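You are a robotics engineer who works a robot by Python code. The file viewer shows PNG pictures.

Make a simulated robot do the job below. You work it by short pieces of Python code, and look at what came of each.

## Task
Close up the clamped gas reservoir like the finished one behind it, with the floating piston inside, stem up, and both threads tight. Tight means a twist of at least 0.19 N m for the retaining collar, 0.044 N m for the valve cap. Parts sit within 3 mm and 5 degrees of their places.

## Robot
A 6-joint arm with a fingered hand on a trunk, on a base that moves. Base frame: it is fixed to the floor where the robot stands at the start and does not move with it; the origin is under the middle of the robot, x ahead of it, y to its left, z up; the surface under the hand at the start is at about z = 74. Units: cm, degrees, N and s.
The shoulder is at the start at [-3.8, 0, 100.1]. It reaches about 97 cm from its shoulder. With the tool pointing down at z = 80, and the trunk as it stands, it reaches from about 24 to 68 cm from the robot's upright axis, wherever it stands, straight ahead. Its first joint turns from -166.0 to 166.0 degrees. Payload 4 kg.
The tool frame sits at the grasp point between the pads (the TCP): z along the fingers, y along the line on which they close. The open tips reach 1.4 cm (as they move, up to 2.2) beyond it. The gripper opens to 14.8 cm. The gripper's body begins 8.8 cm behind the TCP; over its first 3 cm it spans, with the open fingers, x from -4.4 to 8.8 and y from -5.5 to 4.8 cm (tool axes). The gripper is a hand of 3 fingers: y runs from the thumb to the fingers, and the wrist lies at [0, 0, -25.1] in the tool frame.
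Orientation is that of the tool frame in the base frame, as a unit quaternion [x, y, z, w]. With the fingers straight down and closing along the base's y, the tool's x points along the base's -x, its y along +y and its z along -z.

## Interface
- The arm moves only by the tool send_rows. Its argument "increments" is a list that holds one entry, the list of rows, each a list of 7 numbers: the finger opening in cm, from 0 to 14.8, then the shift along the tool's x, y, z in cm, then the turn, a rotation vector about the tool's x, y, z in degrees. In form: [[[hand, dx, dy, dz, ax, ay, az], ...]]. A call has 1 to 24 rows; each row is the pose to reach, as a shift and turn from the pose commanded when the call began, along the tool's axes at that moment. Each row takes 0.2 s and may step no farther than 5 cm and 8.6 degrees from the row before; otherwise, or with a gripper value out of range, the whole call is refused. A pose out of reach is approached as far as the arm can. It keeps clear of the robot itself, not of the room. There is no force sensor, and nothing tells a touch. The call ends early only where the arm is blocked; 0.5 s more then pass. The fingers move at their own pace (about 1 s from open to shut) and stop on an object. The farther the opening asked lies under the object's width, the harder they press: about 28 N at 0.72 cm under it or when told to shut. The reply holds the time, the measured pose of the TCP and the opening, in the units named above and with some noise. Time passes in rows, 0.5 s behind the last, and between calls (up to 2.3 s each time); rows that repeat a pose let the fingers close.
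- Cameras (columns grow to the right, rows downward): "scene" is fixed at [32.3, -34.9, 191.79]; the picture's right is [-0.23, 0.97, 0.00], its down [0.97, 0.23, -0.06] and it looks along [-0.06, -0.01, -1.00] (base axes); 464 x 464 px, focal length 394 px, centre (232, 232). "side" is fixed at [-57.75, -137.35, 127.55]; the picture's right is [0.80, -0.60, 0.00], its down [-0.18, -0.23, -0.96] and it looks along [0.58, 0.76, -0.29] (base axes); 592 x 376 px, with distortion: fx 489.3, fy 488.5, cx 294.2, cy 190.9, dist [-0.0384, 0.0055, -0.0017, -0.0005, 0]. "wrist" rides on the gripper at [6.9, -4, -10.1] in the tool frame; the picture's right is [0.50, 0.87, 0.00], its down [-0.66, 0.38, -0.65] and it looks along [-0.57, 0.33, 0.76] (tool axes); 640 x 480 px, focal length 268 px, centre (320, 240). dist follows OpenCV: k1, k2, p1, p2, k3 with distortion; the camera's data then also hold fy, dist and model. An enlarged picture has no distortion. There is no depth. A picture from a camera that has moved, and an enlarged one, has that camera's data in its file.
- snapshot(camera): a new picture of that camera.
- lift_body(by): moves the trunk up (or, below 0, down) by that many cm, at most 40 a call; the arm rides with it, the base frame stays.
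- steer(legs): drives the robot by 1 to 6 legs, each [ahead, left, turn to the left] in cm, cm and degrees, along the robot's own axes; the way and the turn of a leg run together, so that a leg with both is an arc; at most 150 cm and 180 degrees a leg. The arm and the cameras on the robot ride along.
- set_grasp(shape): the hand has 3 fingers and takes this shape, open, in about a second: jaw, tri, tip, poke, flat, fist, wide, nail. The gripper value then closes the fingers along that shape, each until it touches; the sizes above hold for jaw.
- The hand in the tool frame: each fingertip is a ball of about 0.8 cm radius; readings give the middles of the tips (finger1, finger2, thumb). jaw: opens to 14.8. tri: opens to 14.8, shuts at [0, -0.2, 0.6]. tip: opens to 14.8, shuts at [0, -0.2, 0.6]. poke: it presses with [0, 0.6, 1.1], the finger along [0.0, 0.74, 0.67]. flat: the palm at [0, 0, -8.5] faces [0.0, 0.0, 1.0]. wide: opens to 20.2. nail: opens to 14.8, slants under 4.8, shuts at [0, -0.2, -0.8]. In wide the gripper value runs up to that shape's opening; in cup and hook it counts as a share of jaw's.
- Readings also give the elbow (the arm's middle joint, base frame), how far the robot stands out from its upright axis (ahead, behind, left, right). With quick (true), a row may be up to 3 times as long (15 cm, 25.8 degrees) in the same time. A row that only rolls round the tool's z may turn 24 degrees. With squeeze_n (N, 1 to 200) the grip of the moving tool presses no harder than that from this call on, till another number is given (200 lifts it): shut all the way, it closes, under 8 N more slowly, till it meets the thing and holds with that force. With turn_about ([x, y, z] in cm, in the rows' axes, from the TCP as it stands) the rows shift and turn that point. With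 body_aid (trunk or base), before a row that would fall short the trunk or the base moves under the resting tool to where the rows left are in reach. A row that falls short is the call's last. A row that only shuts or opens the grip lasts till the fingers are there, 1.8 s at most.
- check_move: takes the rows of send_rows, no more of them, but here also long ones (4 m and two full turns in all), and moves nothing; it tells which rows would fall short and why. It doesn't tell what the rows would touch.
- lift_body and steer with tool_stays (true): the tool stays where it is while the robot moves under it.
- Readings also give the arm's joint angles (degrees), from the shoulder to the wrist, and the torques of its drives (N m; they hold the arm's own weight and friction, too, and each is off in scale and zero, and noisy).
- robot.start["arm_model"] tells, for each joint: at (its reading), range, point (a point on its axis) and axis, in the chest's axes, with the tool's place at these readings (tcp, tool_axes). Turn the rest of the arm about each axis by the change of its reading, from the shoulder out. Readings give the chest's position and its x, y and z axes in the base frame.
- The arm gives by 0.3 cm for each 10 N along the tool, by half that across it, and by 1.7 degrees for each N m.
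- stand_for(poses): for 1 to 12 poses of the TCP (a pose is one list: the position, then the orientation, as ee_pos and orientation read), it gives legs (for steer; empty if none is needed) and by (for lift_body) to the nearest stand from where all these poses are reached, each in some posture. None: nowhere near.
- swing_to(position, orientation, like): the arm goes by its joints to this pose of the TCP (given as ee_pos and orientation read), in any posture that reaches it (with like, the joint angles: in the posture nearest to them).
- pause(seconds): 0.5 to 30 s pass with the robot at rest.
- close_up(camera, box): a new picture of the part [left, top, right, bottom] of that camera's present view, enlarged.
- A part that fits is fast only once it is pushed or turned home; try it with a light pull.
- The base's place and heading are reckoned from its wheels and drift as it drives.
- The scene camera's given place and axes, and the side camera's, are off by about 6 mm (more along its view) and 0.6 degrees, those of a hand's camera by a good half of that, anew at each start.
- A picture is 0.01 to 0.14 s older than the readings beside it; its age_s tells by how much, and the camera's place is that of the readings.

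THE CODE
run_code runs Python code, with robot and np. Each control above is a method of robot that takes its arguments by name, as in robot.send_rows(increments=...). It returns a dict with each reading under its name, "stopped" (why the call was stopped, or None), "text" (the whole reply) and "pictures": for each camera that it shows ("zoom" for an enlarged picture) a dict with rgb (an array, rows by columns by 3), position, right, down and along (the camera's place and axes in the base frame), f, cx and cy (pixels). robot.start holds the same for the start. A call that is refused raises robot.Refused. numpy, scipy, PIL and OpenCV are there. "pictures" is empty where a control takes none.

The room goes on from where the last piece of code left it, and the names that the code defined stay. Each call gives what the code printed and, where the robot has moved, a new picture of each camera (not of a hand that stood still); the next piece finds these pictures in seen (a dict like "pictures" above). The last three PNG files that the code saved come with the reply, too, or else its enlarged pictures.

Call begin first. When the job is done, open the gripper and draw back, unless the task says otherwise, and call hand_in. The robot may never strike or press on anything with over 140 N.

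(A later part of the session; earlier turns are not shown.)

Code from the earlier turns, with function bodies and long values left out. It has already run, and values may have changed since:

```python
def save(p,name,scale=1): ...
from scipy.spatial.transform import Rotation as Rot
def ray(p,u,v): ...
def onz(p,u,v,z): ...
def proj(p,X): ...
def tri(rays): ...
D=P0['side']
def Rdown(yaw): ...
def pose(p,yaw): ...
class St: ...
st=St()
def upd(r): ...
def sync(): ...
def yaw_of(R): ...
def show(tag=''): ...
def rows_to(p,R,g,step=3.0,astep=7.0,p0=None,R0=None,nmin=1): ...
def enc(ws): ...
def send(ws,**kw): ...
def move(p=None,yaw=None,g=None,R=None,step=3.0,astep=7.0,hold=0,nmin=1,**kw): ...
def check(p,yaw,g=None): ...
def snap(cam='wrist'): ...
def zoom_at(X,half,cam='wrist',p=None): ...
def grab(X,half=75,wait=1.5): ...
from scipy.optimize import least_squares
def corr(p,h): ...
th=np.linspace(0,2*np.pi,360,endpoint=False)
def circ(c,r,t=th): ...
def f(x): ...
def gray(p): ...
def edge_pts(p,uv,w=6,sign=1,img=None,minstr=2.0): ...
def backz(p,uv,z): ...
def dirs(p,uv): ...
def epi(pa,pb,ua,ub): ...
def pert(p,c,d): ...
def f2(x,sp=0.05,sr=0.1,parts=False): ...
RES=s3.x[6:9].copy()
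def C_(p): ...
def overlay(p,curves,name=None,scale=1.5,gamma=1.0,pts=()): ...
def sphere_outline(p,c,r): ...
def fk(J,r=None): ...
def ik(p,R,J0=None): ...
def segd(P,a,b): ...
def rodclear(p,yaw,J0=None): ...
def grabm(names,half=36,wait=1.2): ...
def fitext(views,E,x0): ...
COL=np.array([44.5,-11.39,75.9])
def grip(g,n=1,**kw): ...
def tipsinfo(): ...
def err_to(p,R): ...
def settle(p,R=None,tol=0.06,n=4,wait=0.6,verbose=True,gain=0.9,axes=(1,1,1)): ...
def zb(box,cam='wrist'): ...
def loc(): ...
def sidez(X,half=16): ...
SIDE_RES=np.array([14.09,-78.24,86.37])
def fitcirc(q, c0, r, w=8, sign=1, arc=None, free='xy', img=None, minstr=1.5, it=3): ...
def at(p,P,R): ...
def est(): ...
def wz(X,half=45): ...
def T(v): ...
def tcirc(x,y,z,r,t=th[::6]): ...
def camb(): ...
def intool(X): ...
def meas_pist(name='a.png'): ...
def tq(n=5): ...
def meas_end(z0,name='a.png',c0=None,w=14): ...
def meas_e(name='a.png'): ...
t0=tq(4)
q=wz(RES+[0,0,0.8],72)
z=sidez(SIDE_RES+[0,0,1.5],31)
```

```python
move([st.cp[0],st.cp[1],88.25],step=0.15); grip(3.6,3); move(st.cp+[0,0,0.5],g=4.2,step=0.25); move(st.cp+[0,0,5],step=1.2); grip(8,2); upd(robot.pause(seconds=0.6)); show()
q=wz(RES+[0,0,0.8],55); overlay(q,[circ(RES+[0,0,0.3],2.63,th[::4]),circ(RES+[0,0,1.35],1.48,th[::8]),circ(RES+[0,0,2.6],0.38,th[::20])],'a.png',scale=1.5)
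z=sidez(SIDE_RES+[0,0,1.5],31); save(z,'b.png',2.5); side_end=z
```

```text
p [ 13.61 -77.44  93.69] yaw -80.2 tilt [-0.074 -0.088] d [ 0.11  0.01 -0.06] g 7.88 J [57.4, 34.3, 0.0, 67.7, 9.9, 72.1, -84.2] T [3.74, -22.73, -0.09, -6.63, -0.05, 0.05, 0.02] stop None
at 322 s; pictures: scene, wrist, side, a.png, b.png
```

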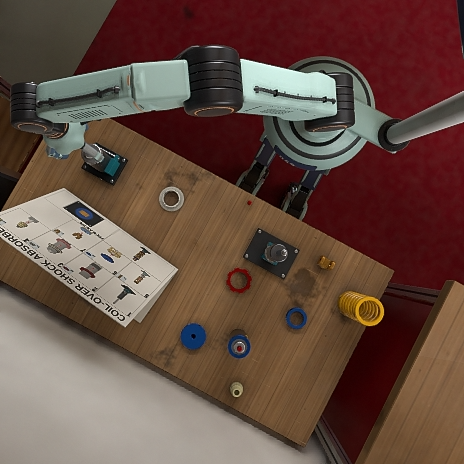

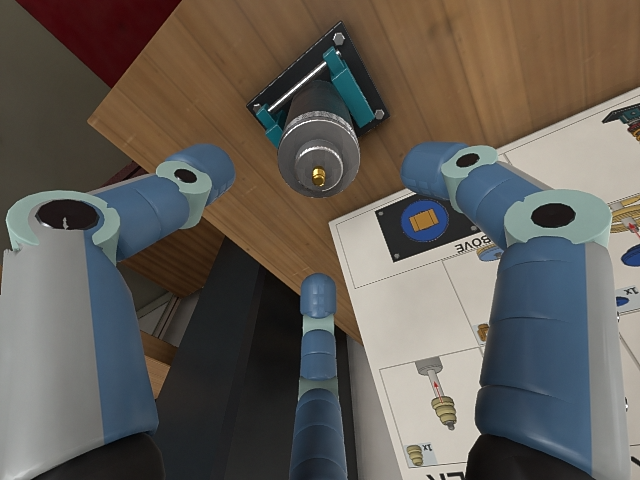

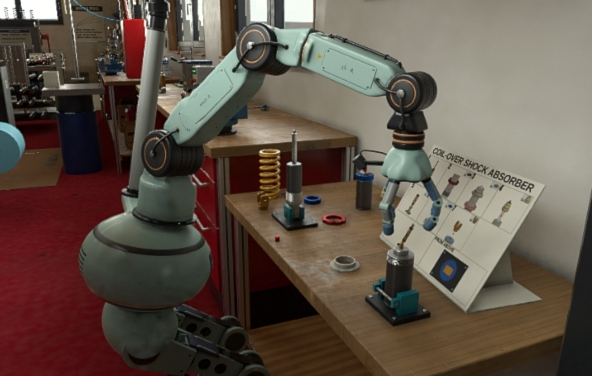

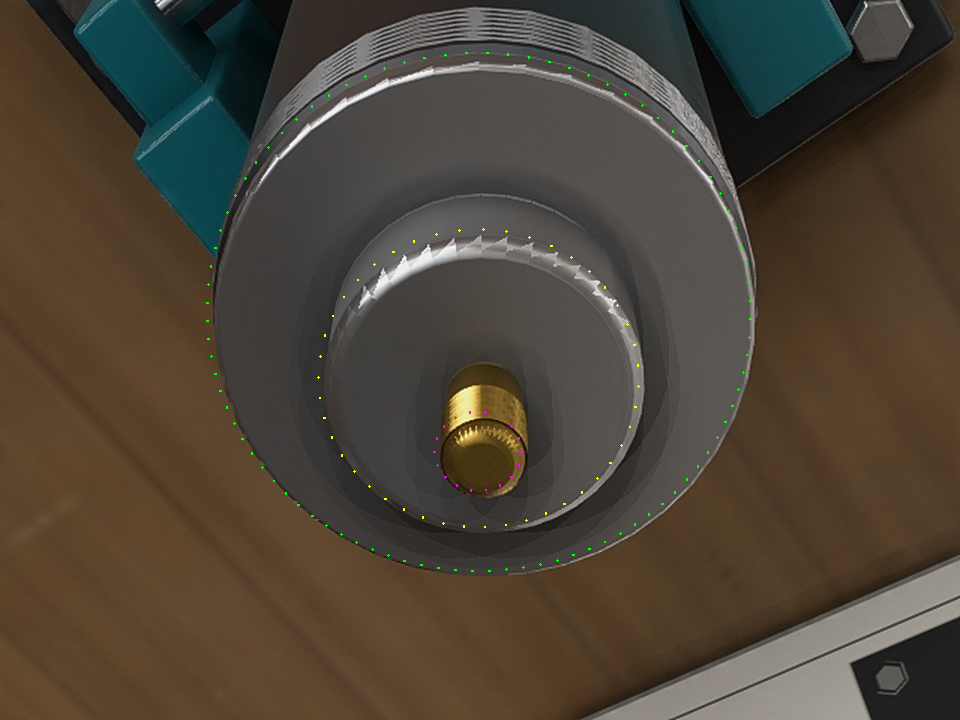

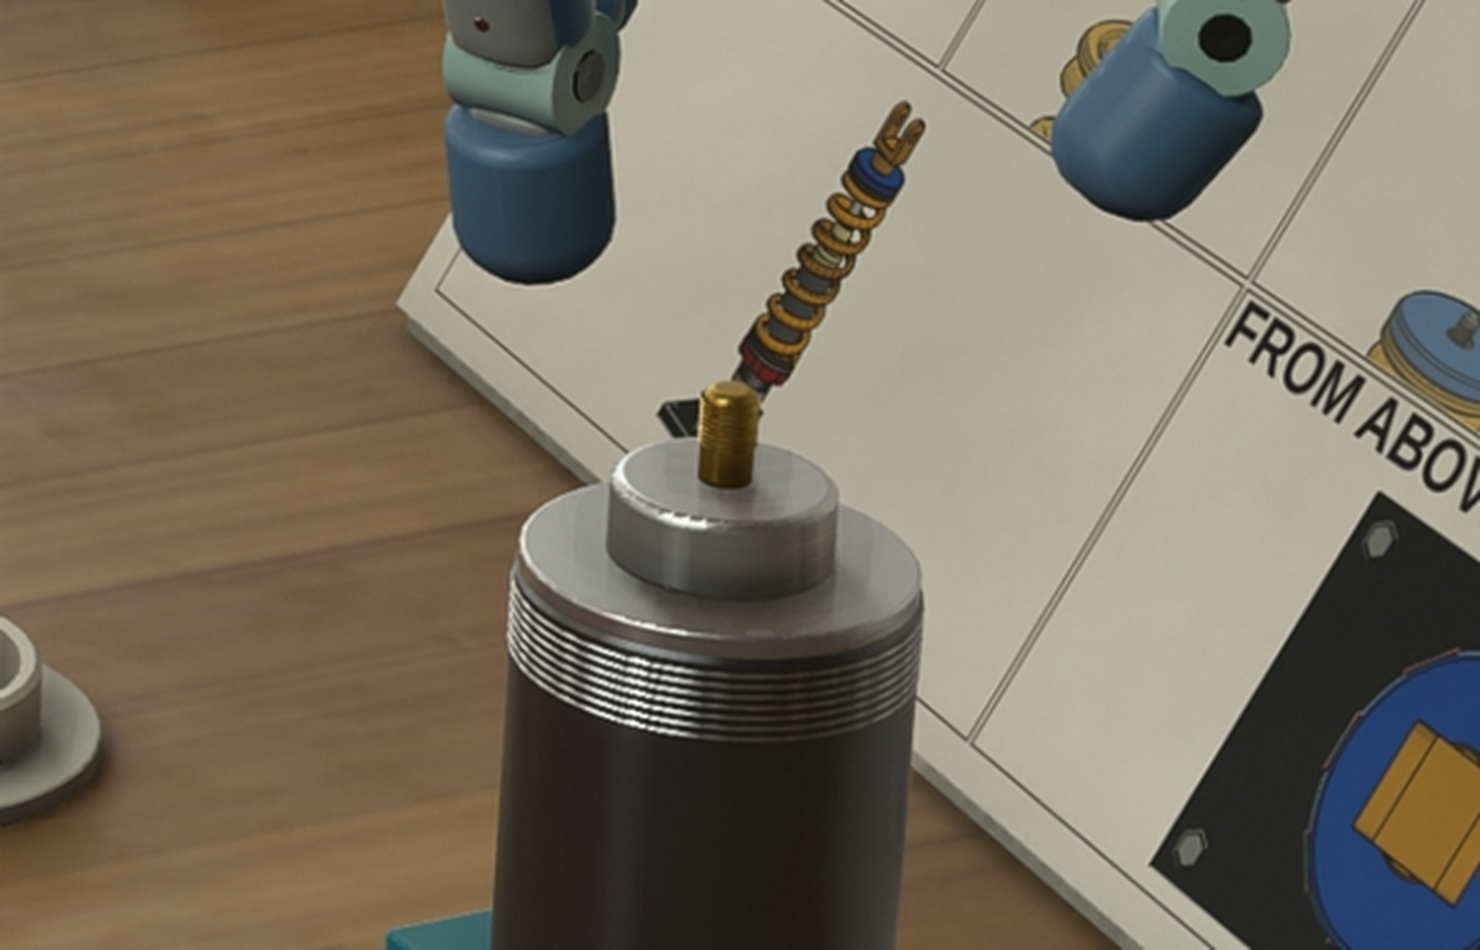

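```python
move([13.5,-77.5,110],g=7.6); move([30,-50,110],yaw=-110); move([45,-13,109],yaw=-160); move([44.55,-11.45,92]); move([44.55,-11.45,79],step=2); st.off=np.zeros(3); upd(robot.pause(seconds=1)); show()
def blue(q): a=np.asarray(q['rgb'],float); return a[:,:,2]-a[:,:,0]
q=wz(COL,72); b=camb()
ho,P,e=fitcirc(q,[44.5,-11.39,75.8],2.1,w=18,sign=1,img=blue(q),arc=(b,75),free='xy'); print(ho,e,intool(ho))
overlay(q,[circ(ho[:3],2.1,th[::6]),circ(ho[:3]-[0,0,0.1],3.0,th[::6]),circ(ho[:3]-[0,0,1.6],3.03,th[::6])],'a.png',scale=2,pts=P)
```

```text
p [ 44.47 -11.38  78.95] yaw -159.5 tilt [0.113 0.02 ] d [-0.08  0.07 -0.05] g 7.57 J [-24.5, 30.3, 0.0, 94.6, -6.6, 44.7, 84.2] T [-0.98, -21.7, -0.3, -5.27, 0.02, 0.0, 0.03] stop None
[ 44.524 -11.2    75.8     2.1  ] 0.0074 [ 0.061 -0.244  3.2  ]
at 334 s; pictures: scene, wrist, side, a.png
```

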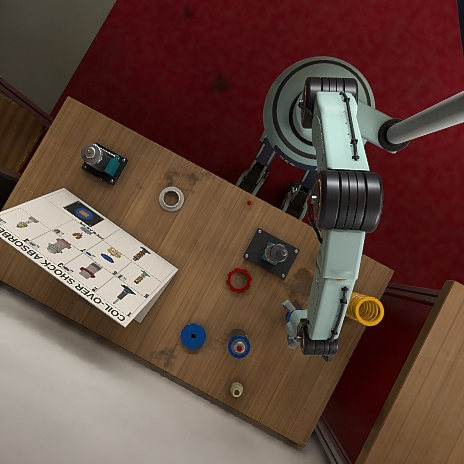

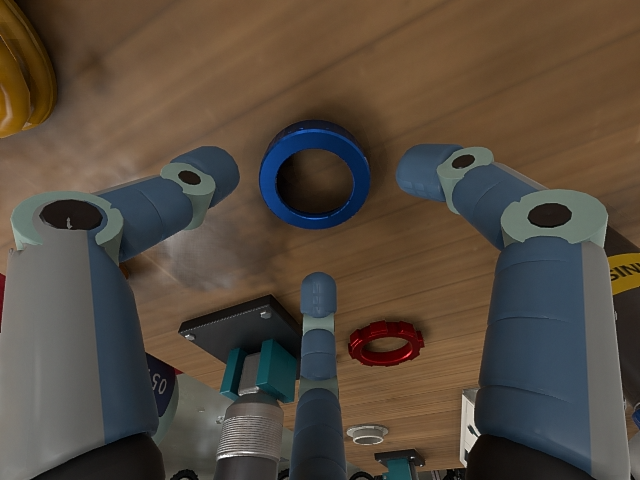

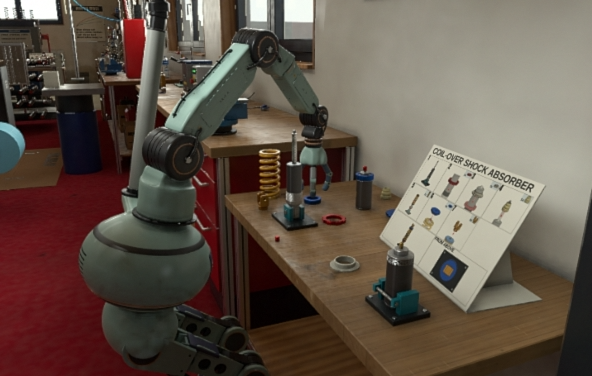

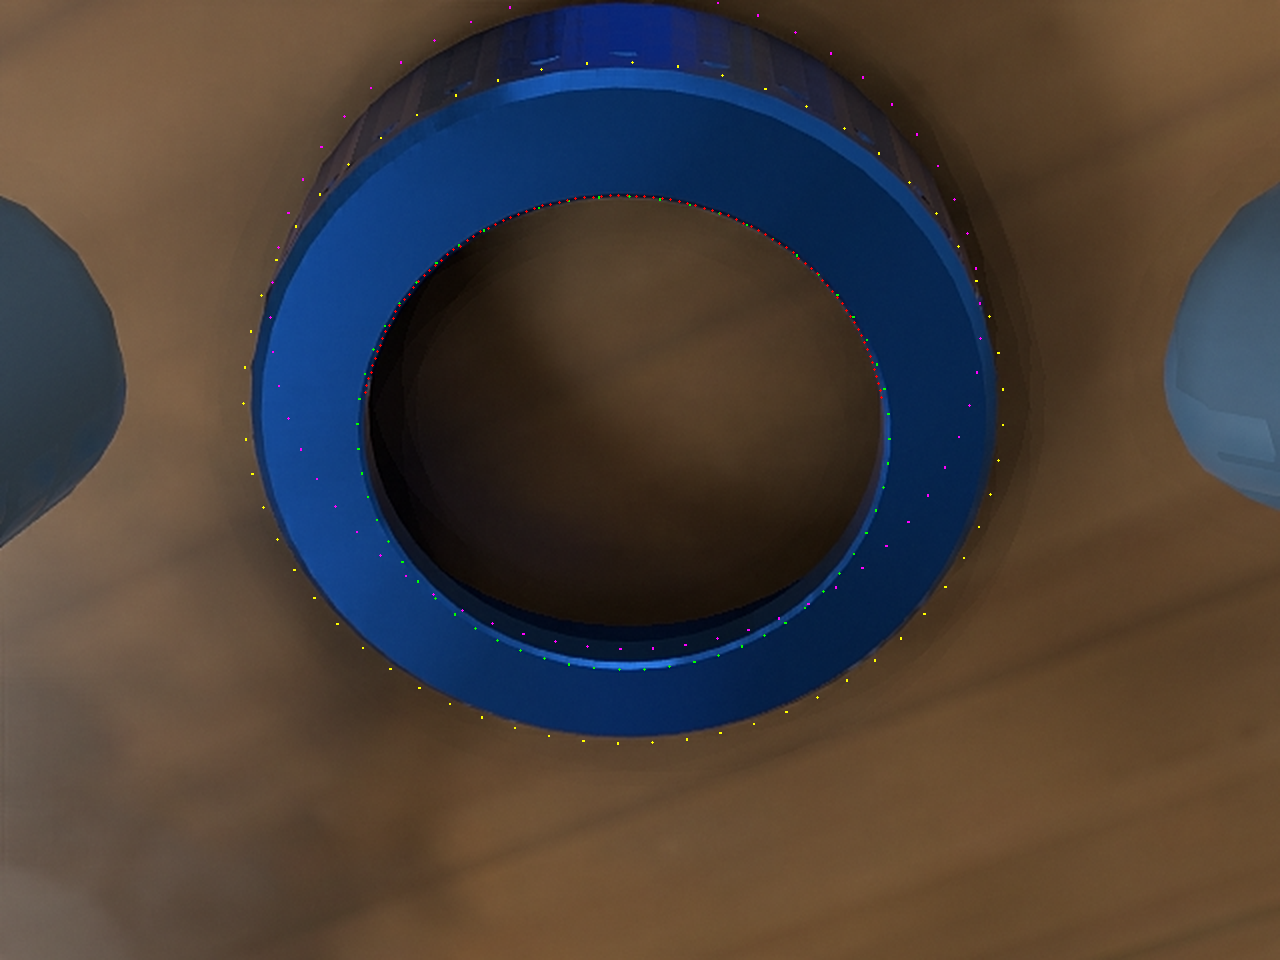

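```python
move([44.52,-11.22,77.2],g=7.2,step=0.6); t0=tq(4); print(t0)
for z in [76.2,75.95,75.8,75.65,75.5,75.35]:
    move([44.52,-11.22,z],step=0.2); t=tq(3); print(z,t-t0,st.p-st.cp)
    if (t-t0)[1]>0.6: break
def meas_col(ztool,name='a.png',w=14,c=(0,0)):
    q=wz(T([0,0,ztool+0.2]),84); b=camb()
    ho,P,e=fitcirc(q,T([c[0],c[1],ztool]),2.1,w=w,sign=1,img=blue(q),arc=(b,75),free='xy')
    ho2,P2,e2=fitcirc(q,ho[:3],2.1,w=4,sign=1,img=blue(q),arc=(b,80),free='xyz'); print('hole',ho,e,intool(ho),'free z',intool(ho2),e2)
    overlay(q,[circ(ho[:3],2.1,th[::6]),circ(ho[:3]-[0,0,0.1],2.96,th[::6]),circ(ho[:3]-[0,0,1.5],2.96,th[::6])],name,scale=2,pts=P); return ho
ho=meas_col(st.cp[2]-75.8)
```

```text
[ -0.92  -22.188  -0.233  -5.105   0.005  -0.02    0.025]
76.2 [-0.03   0.001 -0.014  0.098 -0.005  0.007  0.002] [-0.1  -0.04  0.04]
75.95 [-0.063 -0.223  0.069  0.085  0.005  0.013 -0.005] [-0.06  0.08  0.07]
75.8 [-0.047 -0.149 -0.074  0.128  0.002  0.007 -0.002] [ 0.01  0.   -0.04]
75.65 [-0.05  -0.172  0.019  0.148 -0.008  0.02  -0.005] [-0.11  0.07 -0.01]
75.5 [-0.003 -0.032 -0.001  0.275 -0.008 -0.007  0.002] [-0.09 -0.06 -0.01]
75.35 [0.19  1.634 0.066 0.938 0.015 0.057 0.008] [-0.08  0.05  0.19]
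hole [ 44.645 -11.183  75.8     2.1  ] 0.0083 [ 0.13   0.008 -0.45 ] free z [-0.06   0.102 -0.066] 0.0006
at 350 s; pictures: scene, wrist, side, a.png
```

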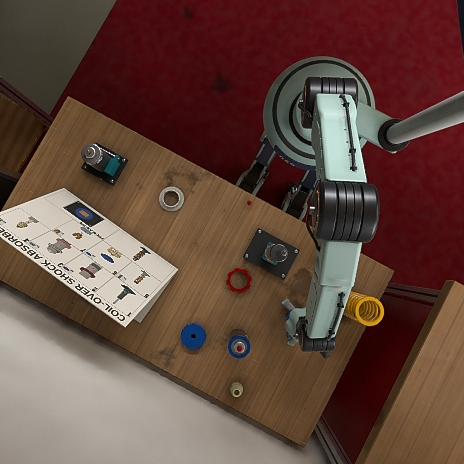

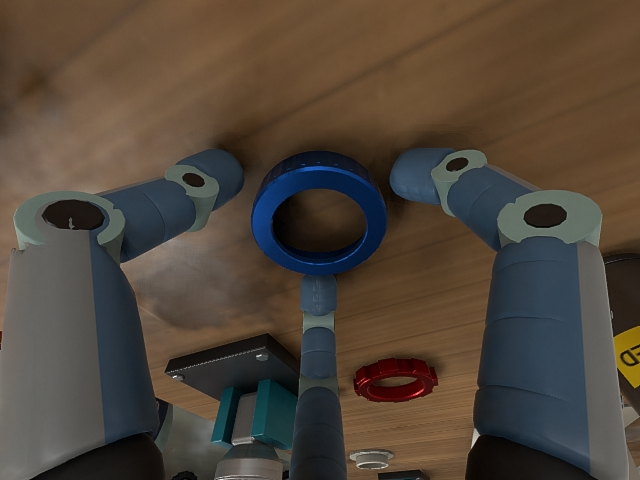

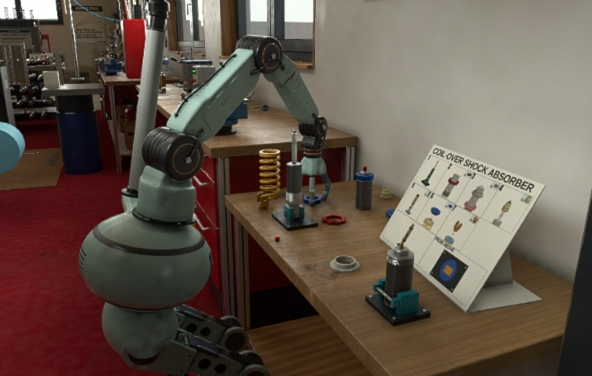

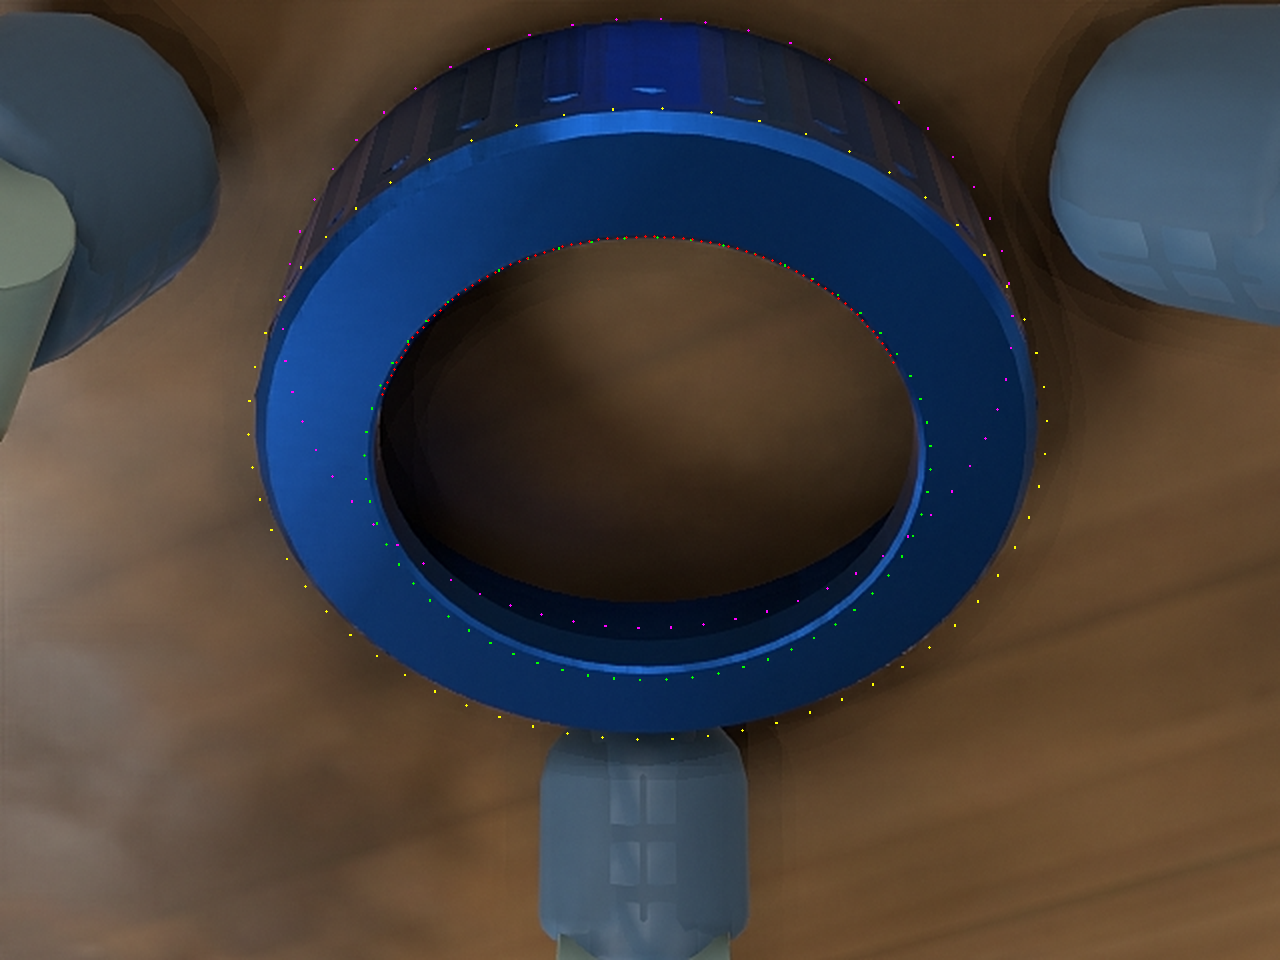

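```python
move([44.51,-11.28,75.6],step=0.2); grip(0,1,squeeze_n=7); grip(0,3); tipsinfo(); grip(0,3,squeeze_n=18); tipsinfo(); print(tq(2)-t0)
move(st.cp+[0,0,1.5],step=0.3); move(st.cp+[0,0,3],step=1); upd(robot.pause(seconds=0.6)); show(); tipsinfo()
ho=meas_col(0.0)
z=zoom_at([45,-12,79.5],16,cam='side',p=D); save(z,'b.png',2)
```

```text
jaw cmd 0 w 5.42 [[3.09, 1.8, 0.62], [-3.08, 1.84, 0.57], [0.02, -3.36, 0.6]] r [3.58 3.59 3.36]
jaw cmd 0 w 5.39 [[2.98, 1.85, 0.56], [-3.05, 1.77, 0.5], [-0.01, -3.23, 0.59]] r [3.51 3.53 3.23]
[ 0.025 -0.288  0.087  0.07   0.    -0.025  0.005]
 p [ 44.47 -11.25  80.24] yaw -159.5 tilt [0.113 0.02 ] d [-0.04  0.03  0.14] g 5.38 J [-24.9, 29.3, 0.0, 94.4, -6.6, 45.9, 84.4] T [-0.74, -21.63, -0.08, -5.51, -0.01, -0.02, 0.04] stop None
jaw cmd 0 w 5.38 [[3.11, 1.86, 0.59], [-3.05, 1.77, 0.5], [-0.01, -3.23, 0.59]] r [3.62 3.53 3.23]
hole [ 44.526 -11.465  80.1     2.1  ] 0.0004 [-0.048  0.179  0.   ] free z [-0.045  0.178 -0.007] 0.0003
at 358 s; pictures: scene, wrist, side, a.png, b.png
```

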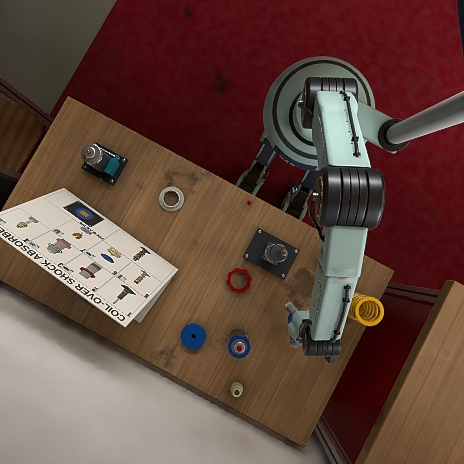

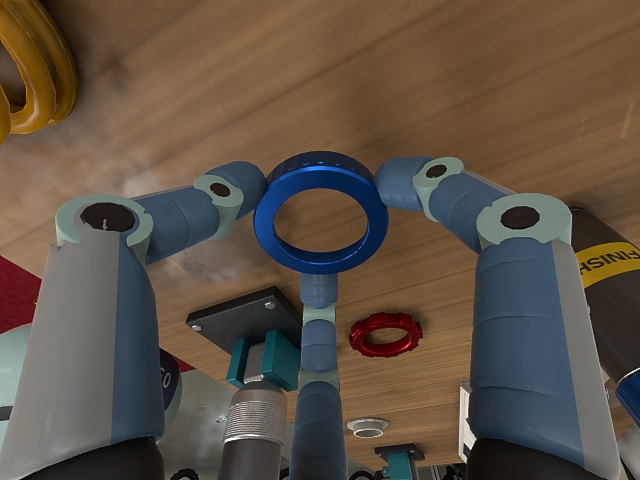

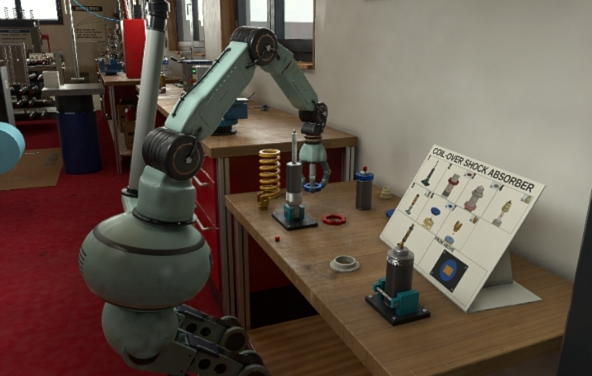

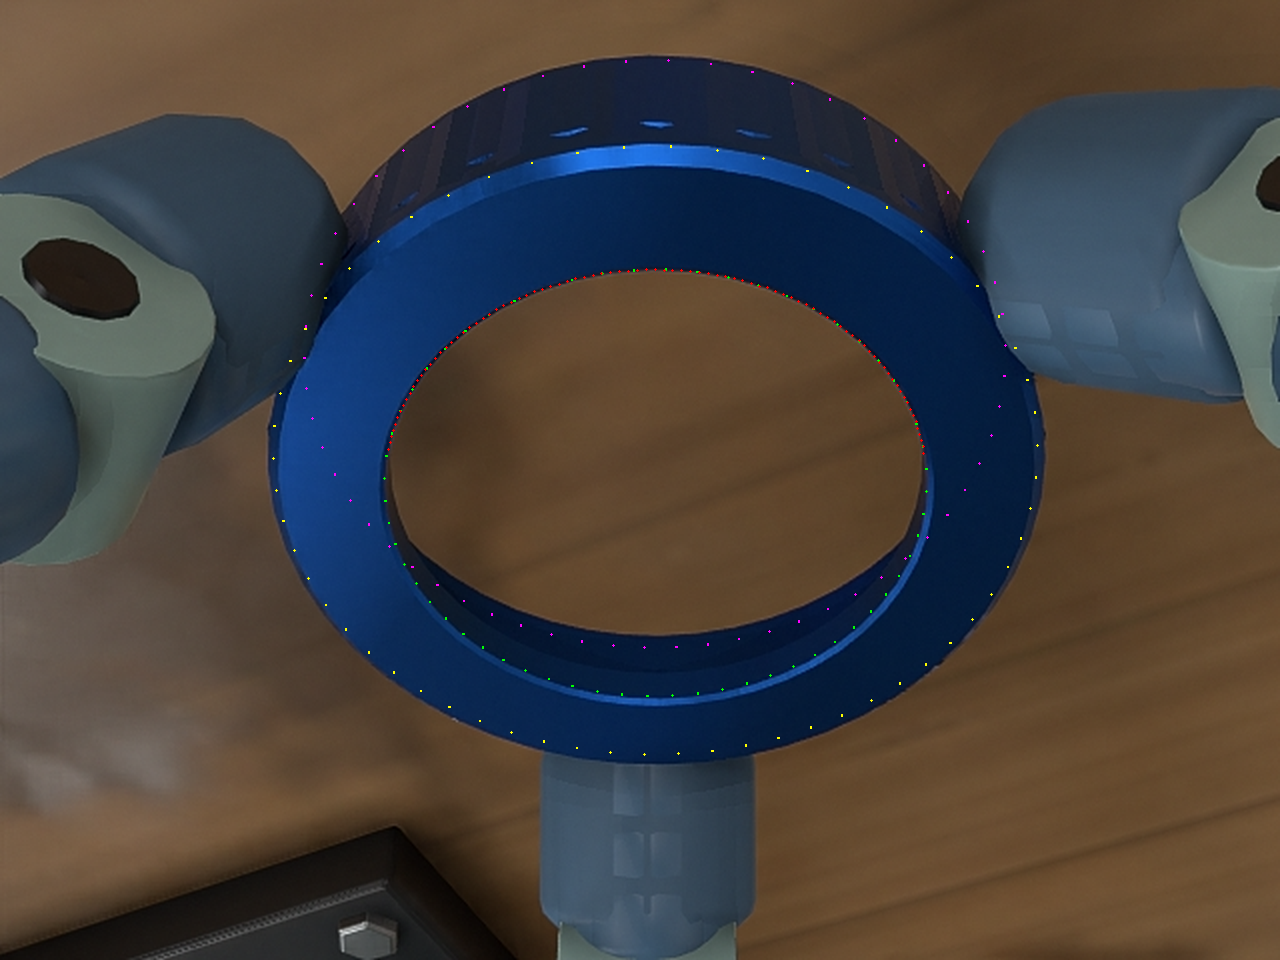

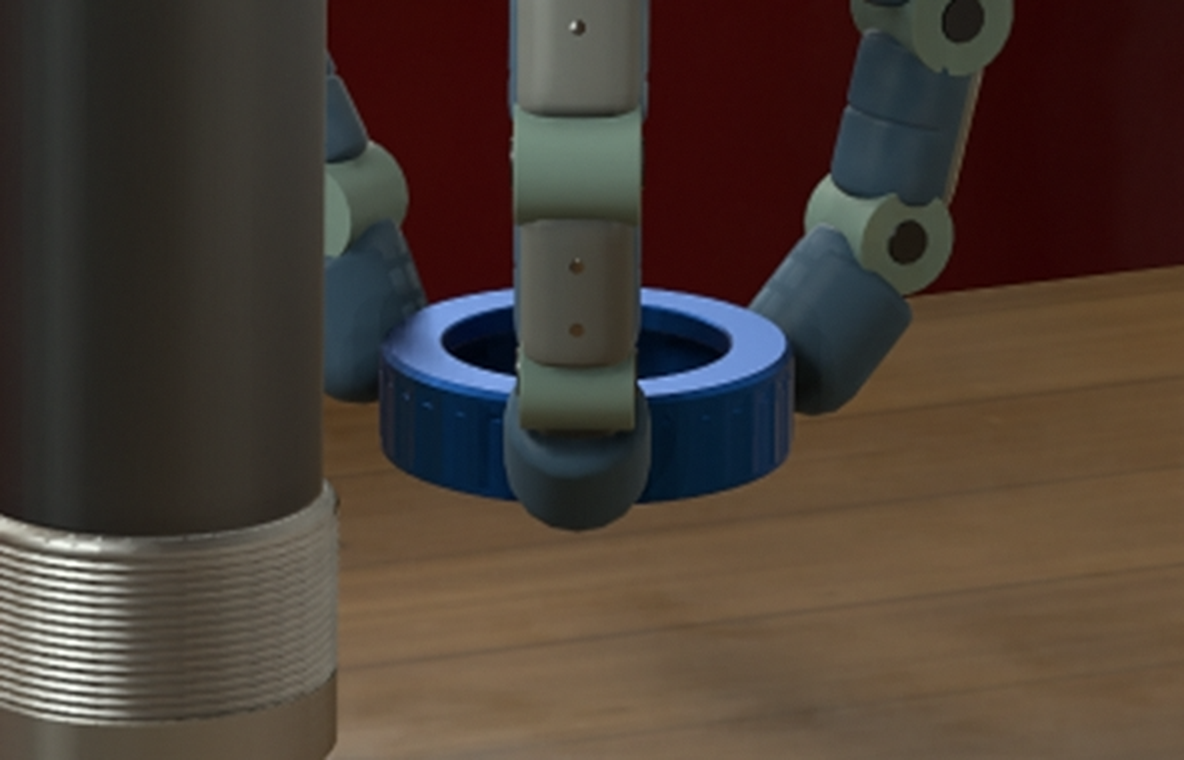

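```python
def fit3d(q,sets,x0):
    # sets: list of (pixels, dz, radius or None); x: centre xyz, tilt x,y, radii
    def g(x):
        Rr=Rot.from_rotvec([x[3],x[4],0]); nrm=Rr.apply([0,0,1]); res=[]; k=5
        for P,dz,r in sets:
            d=dirs(q,P); o=q['position']; c=x[:3]+nrm*dz; X=o+d*(((c-o)@nrm)/(d@nrm))[:,None]
            if r is None: r=x[k]; k+=1
            res.append((np.linalg.norm(X-c,axis=1)-r)/0.01)
        return np.concatenate(res)
    s=least_squares(g,x0,loss='cauchy'); return s.x,np.median(np.abs(s.fun))*0.01
move([45,-12,95],step=2); move([45,-13,109],step=2.5); move([30,-50,110],yaw=-110,step=2.5); move([13.4,-77.45,107],yaw=-80,step=2.5); move([13.4,-77.45,93],step=2); move([13.4,-77.45,89.3],step=0.7); st.off=np.array([0.09,-0.02,0.0]); upd(robot.pause(seconds=1)); show(); tipsinfo()
ho=meas_col(-0.05,c=(-0.05,0.18),w=6)
q=wz(T([0,0,0.8]),84); overlay(q,[circ(RES+[0,0,0.3],2.63,th[::4]),circ(RES+[0,0,1.35],1.48,th[::8]),circ(RES+[0,0,2.6],0.38,th[::20]),circ(ho[:3],2.1,th[::6])],'a.png',scale=2)
z=sidez(SIDE_RES+[0,0,1.5],31); save(z,'b.png',2.5)
```

```text
p [ 13.39 -77.52  89.17] yaw -80.0 tilt [-0.088  0.074] d [-0.01 -0.07 -0.13] g 5.4 J [56.9, 36.5, 0.0, 71.0, 10.3, 66.7, -84.8] T [3.82, -23.59, -0.24, -6.48, -0.03, 0.04, 0.04] stop None
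jaw cmd 0 w 5.4 [[3.11, 1.71, 0.66], [-3.0, 1.83, 0.55], [-0.01, -3.23, 0.59]] r [3.55 3.51 3.23]
hole [ 13.681 -77.431  89.35    2.1  ] 0.0039 [ 0.005  0.195 -0.05 ] free z [-0.03   0.214  0.027] 0.0036
at 372 s; pictures: scene, wrist, side, a.png, b.png
```

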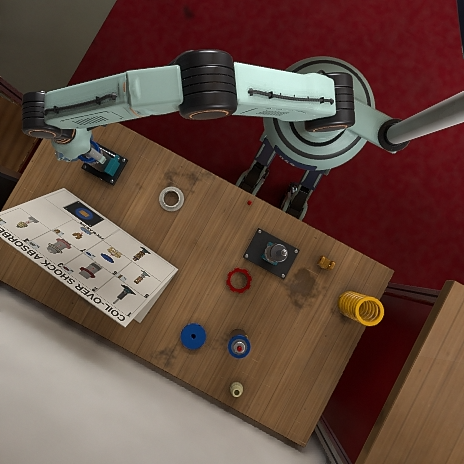

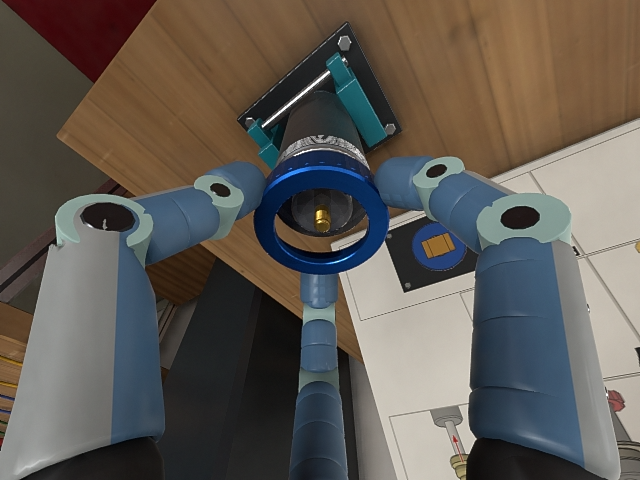

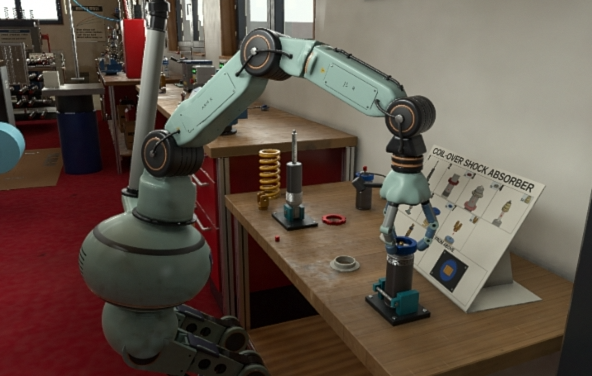

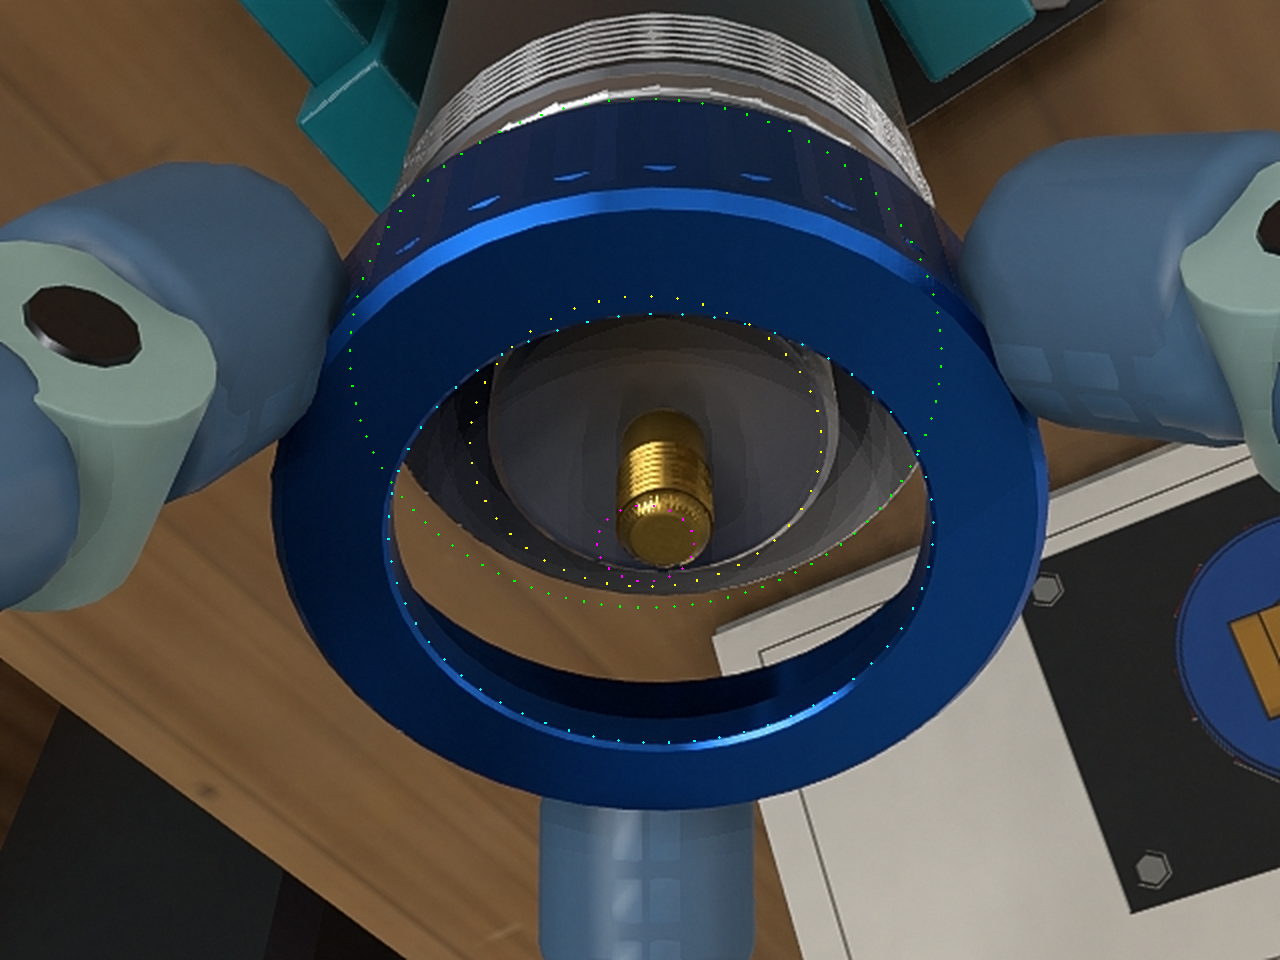

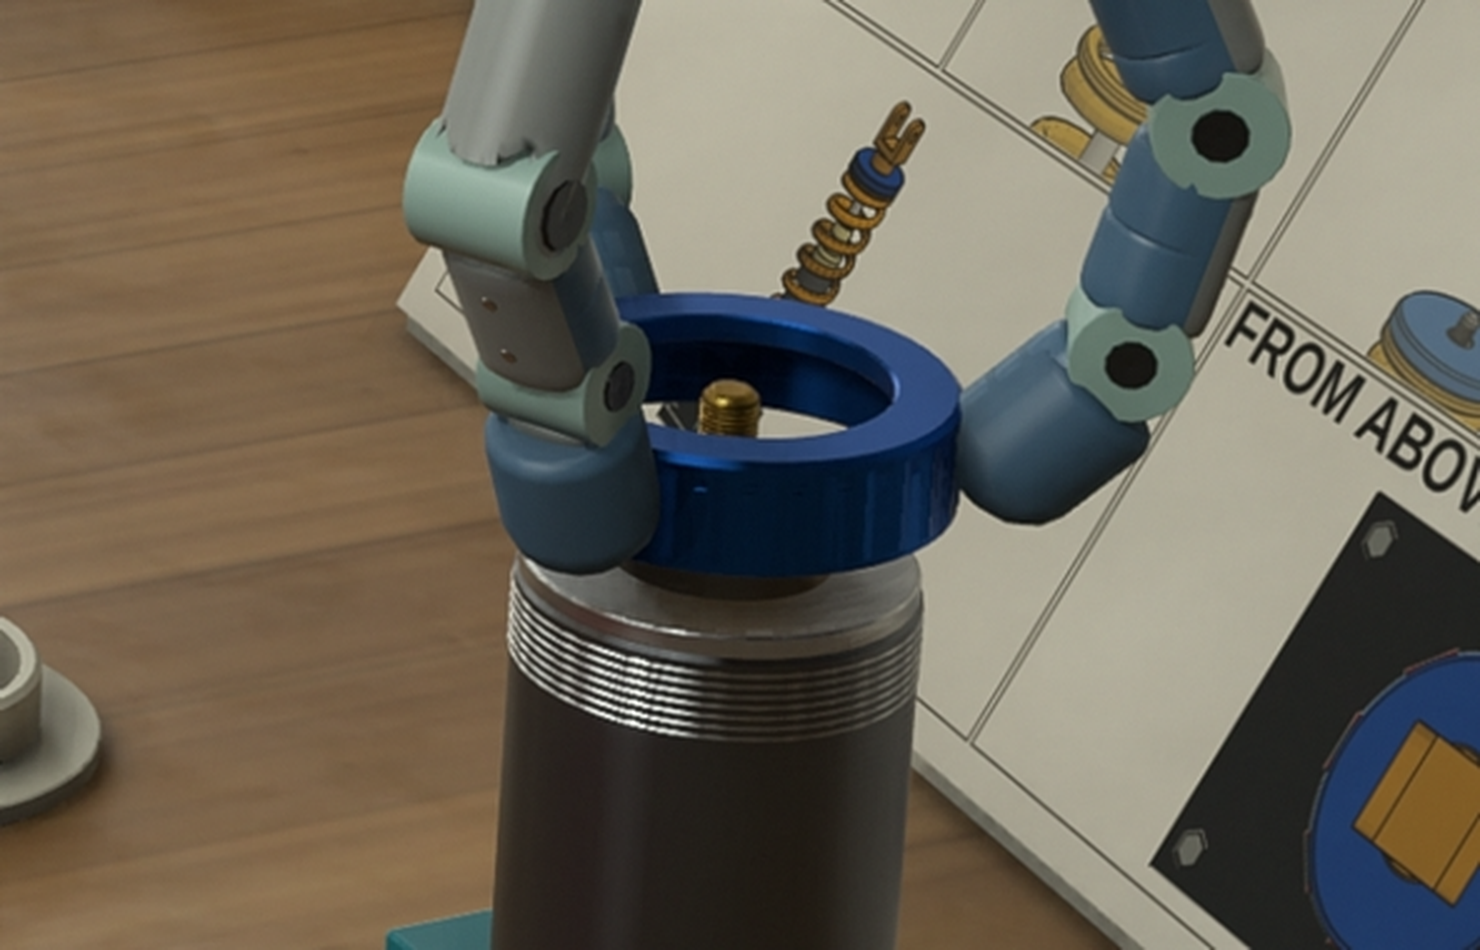

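```python
move(st.cp+[-0.02,0.03,-0.3],step=0.15); t0=tq(4); print(t0)
for z in [88.6,88.4,88.2,88.05,87.9,87.75,87.6,87.45,87.3,87.15]:
    move([st.cp[0],st.cp[1],z],step=0.12); t=tq(3); print(z,t-t0,st.p-st.cp,st.r['grip_width'])
    if (t-t0)[1]>1.5: break
ho=meas_col(-0.05,c=(-0.05,0.18),w=8)
z=sidez(SIDE_RES+[0,0,1.5],31); save(z,'b.png',2.5)
```

```text
[  3.825 -23.532  -0.24   -6.48   -0.045   0.042   0.028]
88.6 [ 0.058  0.136  0.067  0.103  0.012 -0.002 -0.001] [0.14 0.15 0.02] 5.4
88.4 [-0.028  0.069  0.08   0.047  0.025 -0.006  0.006] [ 0.07  0.08 -0.04] 5.4
88.2 [ 0.042 -0.098  0.02   0.107  0.022 -0.002 -0.001] [-0.09 -0.12 -0.04] 5.4
88.05 [-0.762 -0.074  0.1    0.107  0.312  0.054 -0.011] [ 0.07 -0.04  0.14] 5.41
87.9 [-0.565 -0.144 -0.027  0.293  0.212  0.174 -0.004] [ 0.14  0.01 -0.01] 5.41
87.75 [ 0.068 -1.561 -0.007 -0.593  0.108 -0.072 -0.014] [ 0.09 -0.02 -0.05] 5.41
87.6 [-1.855  0.649  0.043  0.94   0.662  0.408  0.009] [0.12 0.01 0.07] 5.43
87.45 [-1.042  2.532  0.083  1.977  0.242  0.511  0.006] [ 0.03 -0.09  0.28] 5.41
hole [ 13.675 -77.488  87.5     2.1  ] 0.0037 [-0.083  0.194 -0.05 ] free z [-0.079  0.191 -0.058] 0.0036
at 394 s; pictures: scene, wrist, side, a.png, b.png
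```

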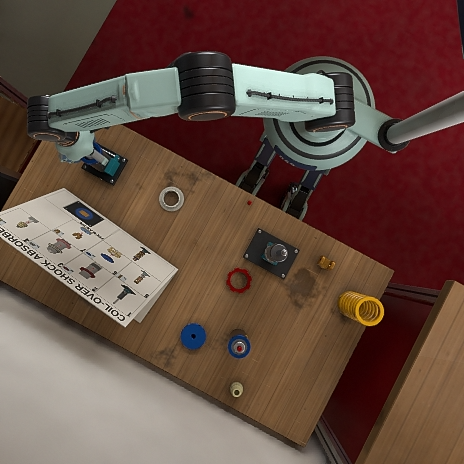

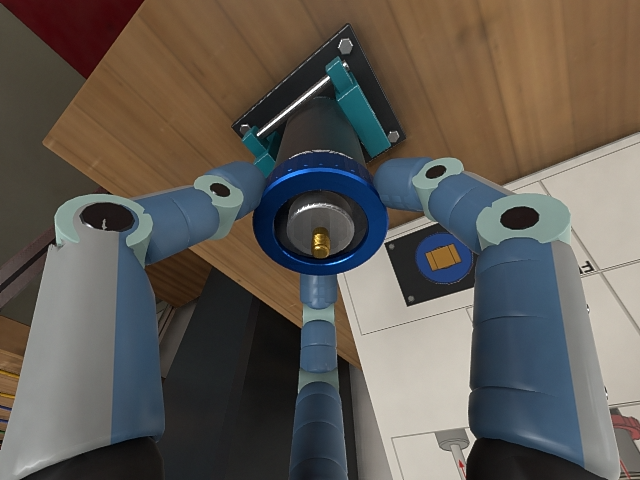

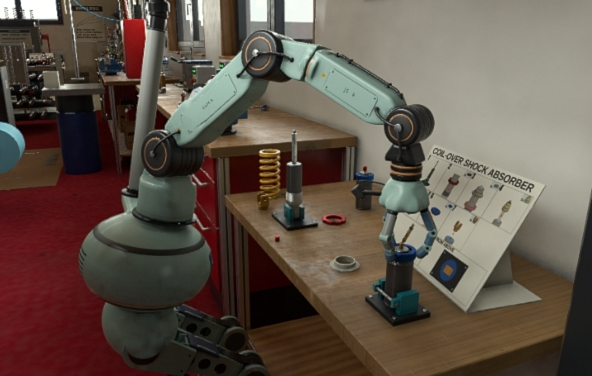

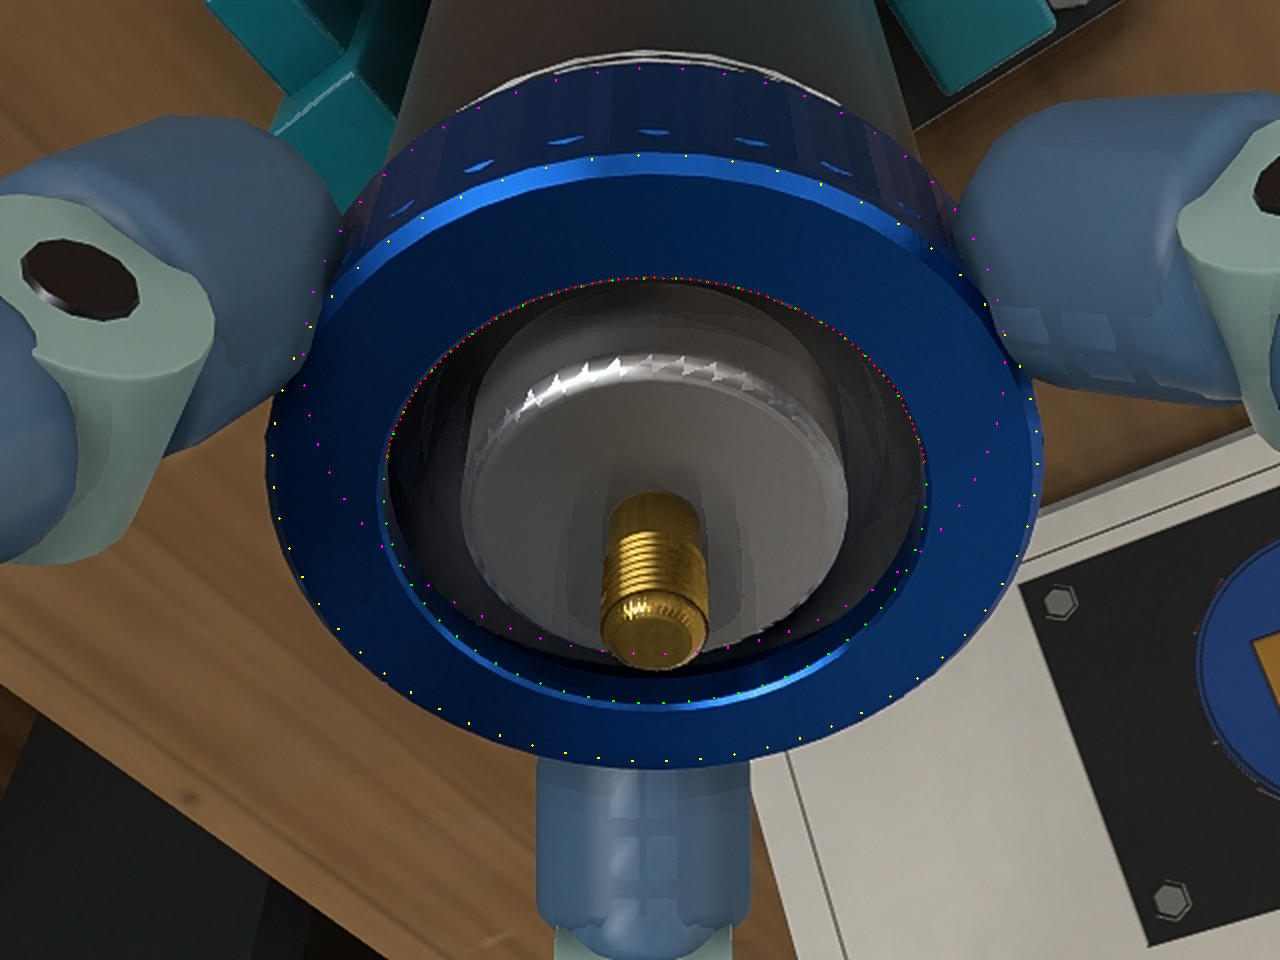

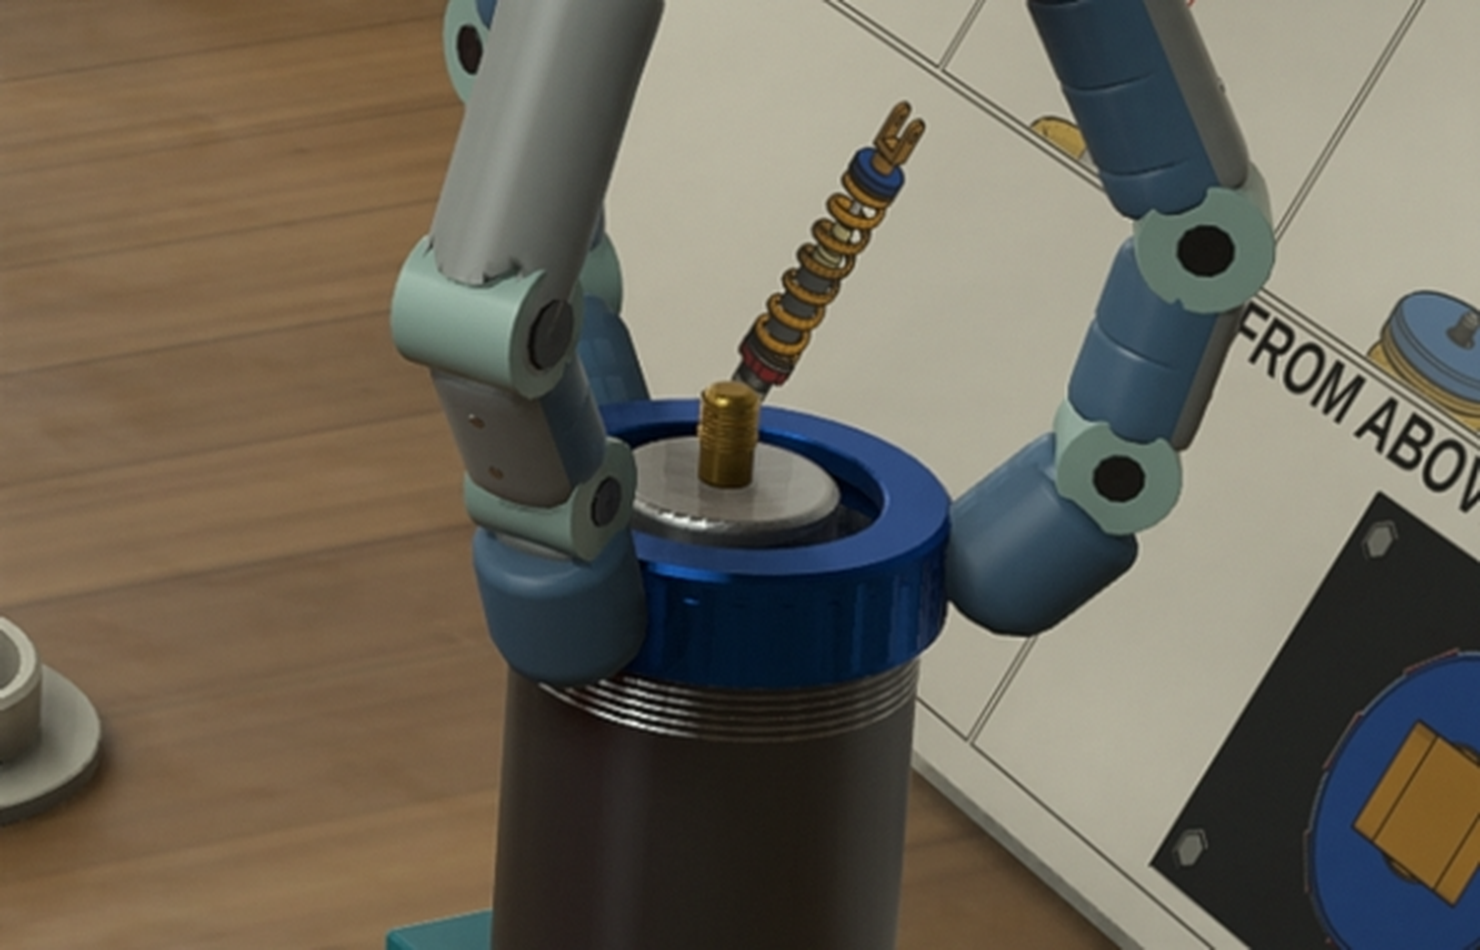

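```python
IDX=[0,1,3,4,5,6]
def wrench(dt):
    P,A,t,_=fk(st.r['joint angles'])
    Jt=np.array([np.r_[np.cross(A[i],(t-P[i])/100),A[i]] for i in IDX])
    sig=np.array([0.1,0.15,0.08,0.02,0.02,0.012])
    # least squares with a weak prior against large tilting moments
    Aa=np.vstack([Jt/sig[:,None],np.diag([0,0,0,1/0.1,1/0.1,0])]); bb=np.r_[-np.array(dt)[IDX]/sig,np.zeros(6)]
    return np.linalg.lstsq(Aa,bb,rcond=None)[0]
def turn(deg,offs,dz=0,g=None,astep=8,**kw):
    # clockwise from above by deg, about the tool point offs
    offs=np.r_[offs,0]; c=st.cp+st.cR.apply(offs); n=int(np.ceil(abs(deg)/astep)); g=st.g if g is None else g; ws=[]
    for i in range(1,n+1):
        R=st.cR*Rot.from_euler('z',deg*i/n,degrees=True); ws.append((g,c-R.apply(offs)+[0,0,dz*i/n],R))
    return send(ws,**kw)
def rep(tag,n=2):
    t=tq(n); w=wrench(t-t0); print(tag,'J7 %.1f'%st.r['joint angles'][6],'yaw lag %.1f'%((yaw_of(st.R)-yaw_of(st.cR)+180)%360-180),'cz %.2f'%st.cp[2],'d',(st.p-st.cp).round(2),'F',w[:3].round(1),'tw %.3f'%(t-t0)[6],'g',st.r['grip_width']); return w,(t-t0)[6]
OC=np.array([-0.04,0.19])
rep('start')
for k in range(4):
    turn(30,OC); w,tw=rep(k)
    if tw>0.3: break
z=sidez(SIDE_RES+[0,0,1.5],31); save(z,'b.png',2.5)
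ho=meas_col(-0.05,c=(-0.05,0.18),w=8)
```

```text
start J7 -84.8 yaw lag 0.1 cz 87.45 d [ 0.03 -0.09  0.28] F [-0.1 -2.4  4.2] tw 0.022 g 5.41
0 J7 -54.8 yaw lag 0.0 cz 87.45 d [ 0.   -0.02  0.14] F [-2.3 -0.6  4.4] tw 0.033 g 5.44
1 J7 -24.7 yaw lag 0.1 cz 87.45 d [ 0.14 -0.08  0.19] F [-2.4 -1.1  2.9] tw 0.027 g 5.46
2 J7 5.6 yaw lag -0.1 cz 87.45 d [ 0.02 -0.13  0.19] F [-2.6 -0.8  4.8] tw 0.017 g 5.46
3 J7 35.5 yaw lag 0.1 cz 87.45 d [-0.08 -0.03  0.06] F [-0.8 -0.8  5. ] tw 0.037 g 5.46
hole [ 13.61  -77.459  87.5     2.1  ] 0.0067 [-0.087  0.221 -0.05 ] free z [-0.021  0.172 -0.199] 0.0033
at 404 s; pictures: scene, wrist, side, b.png, a.png
```

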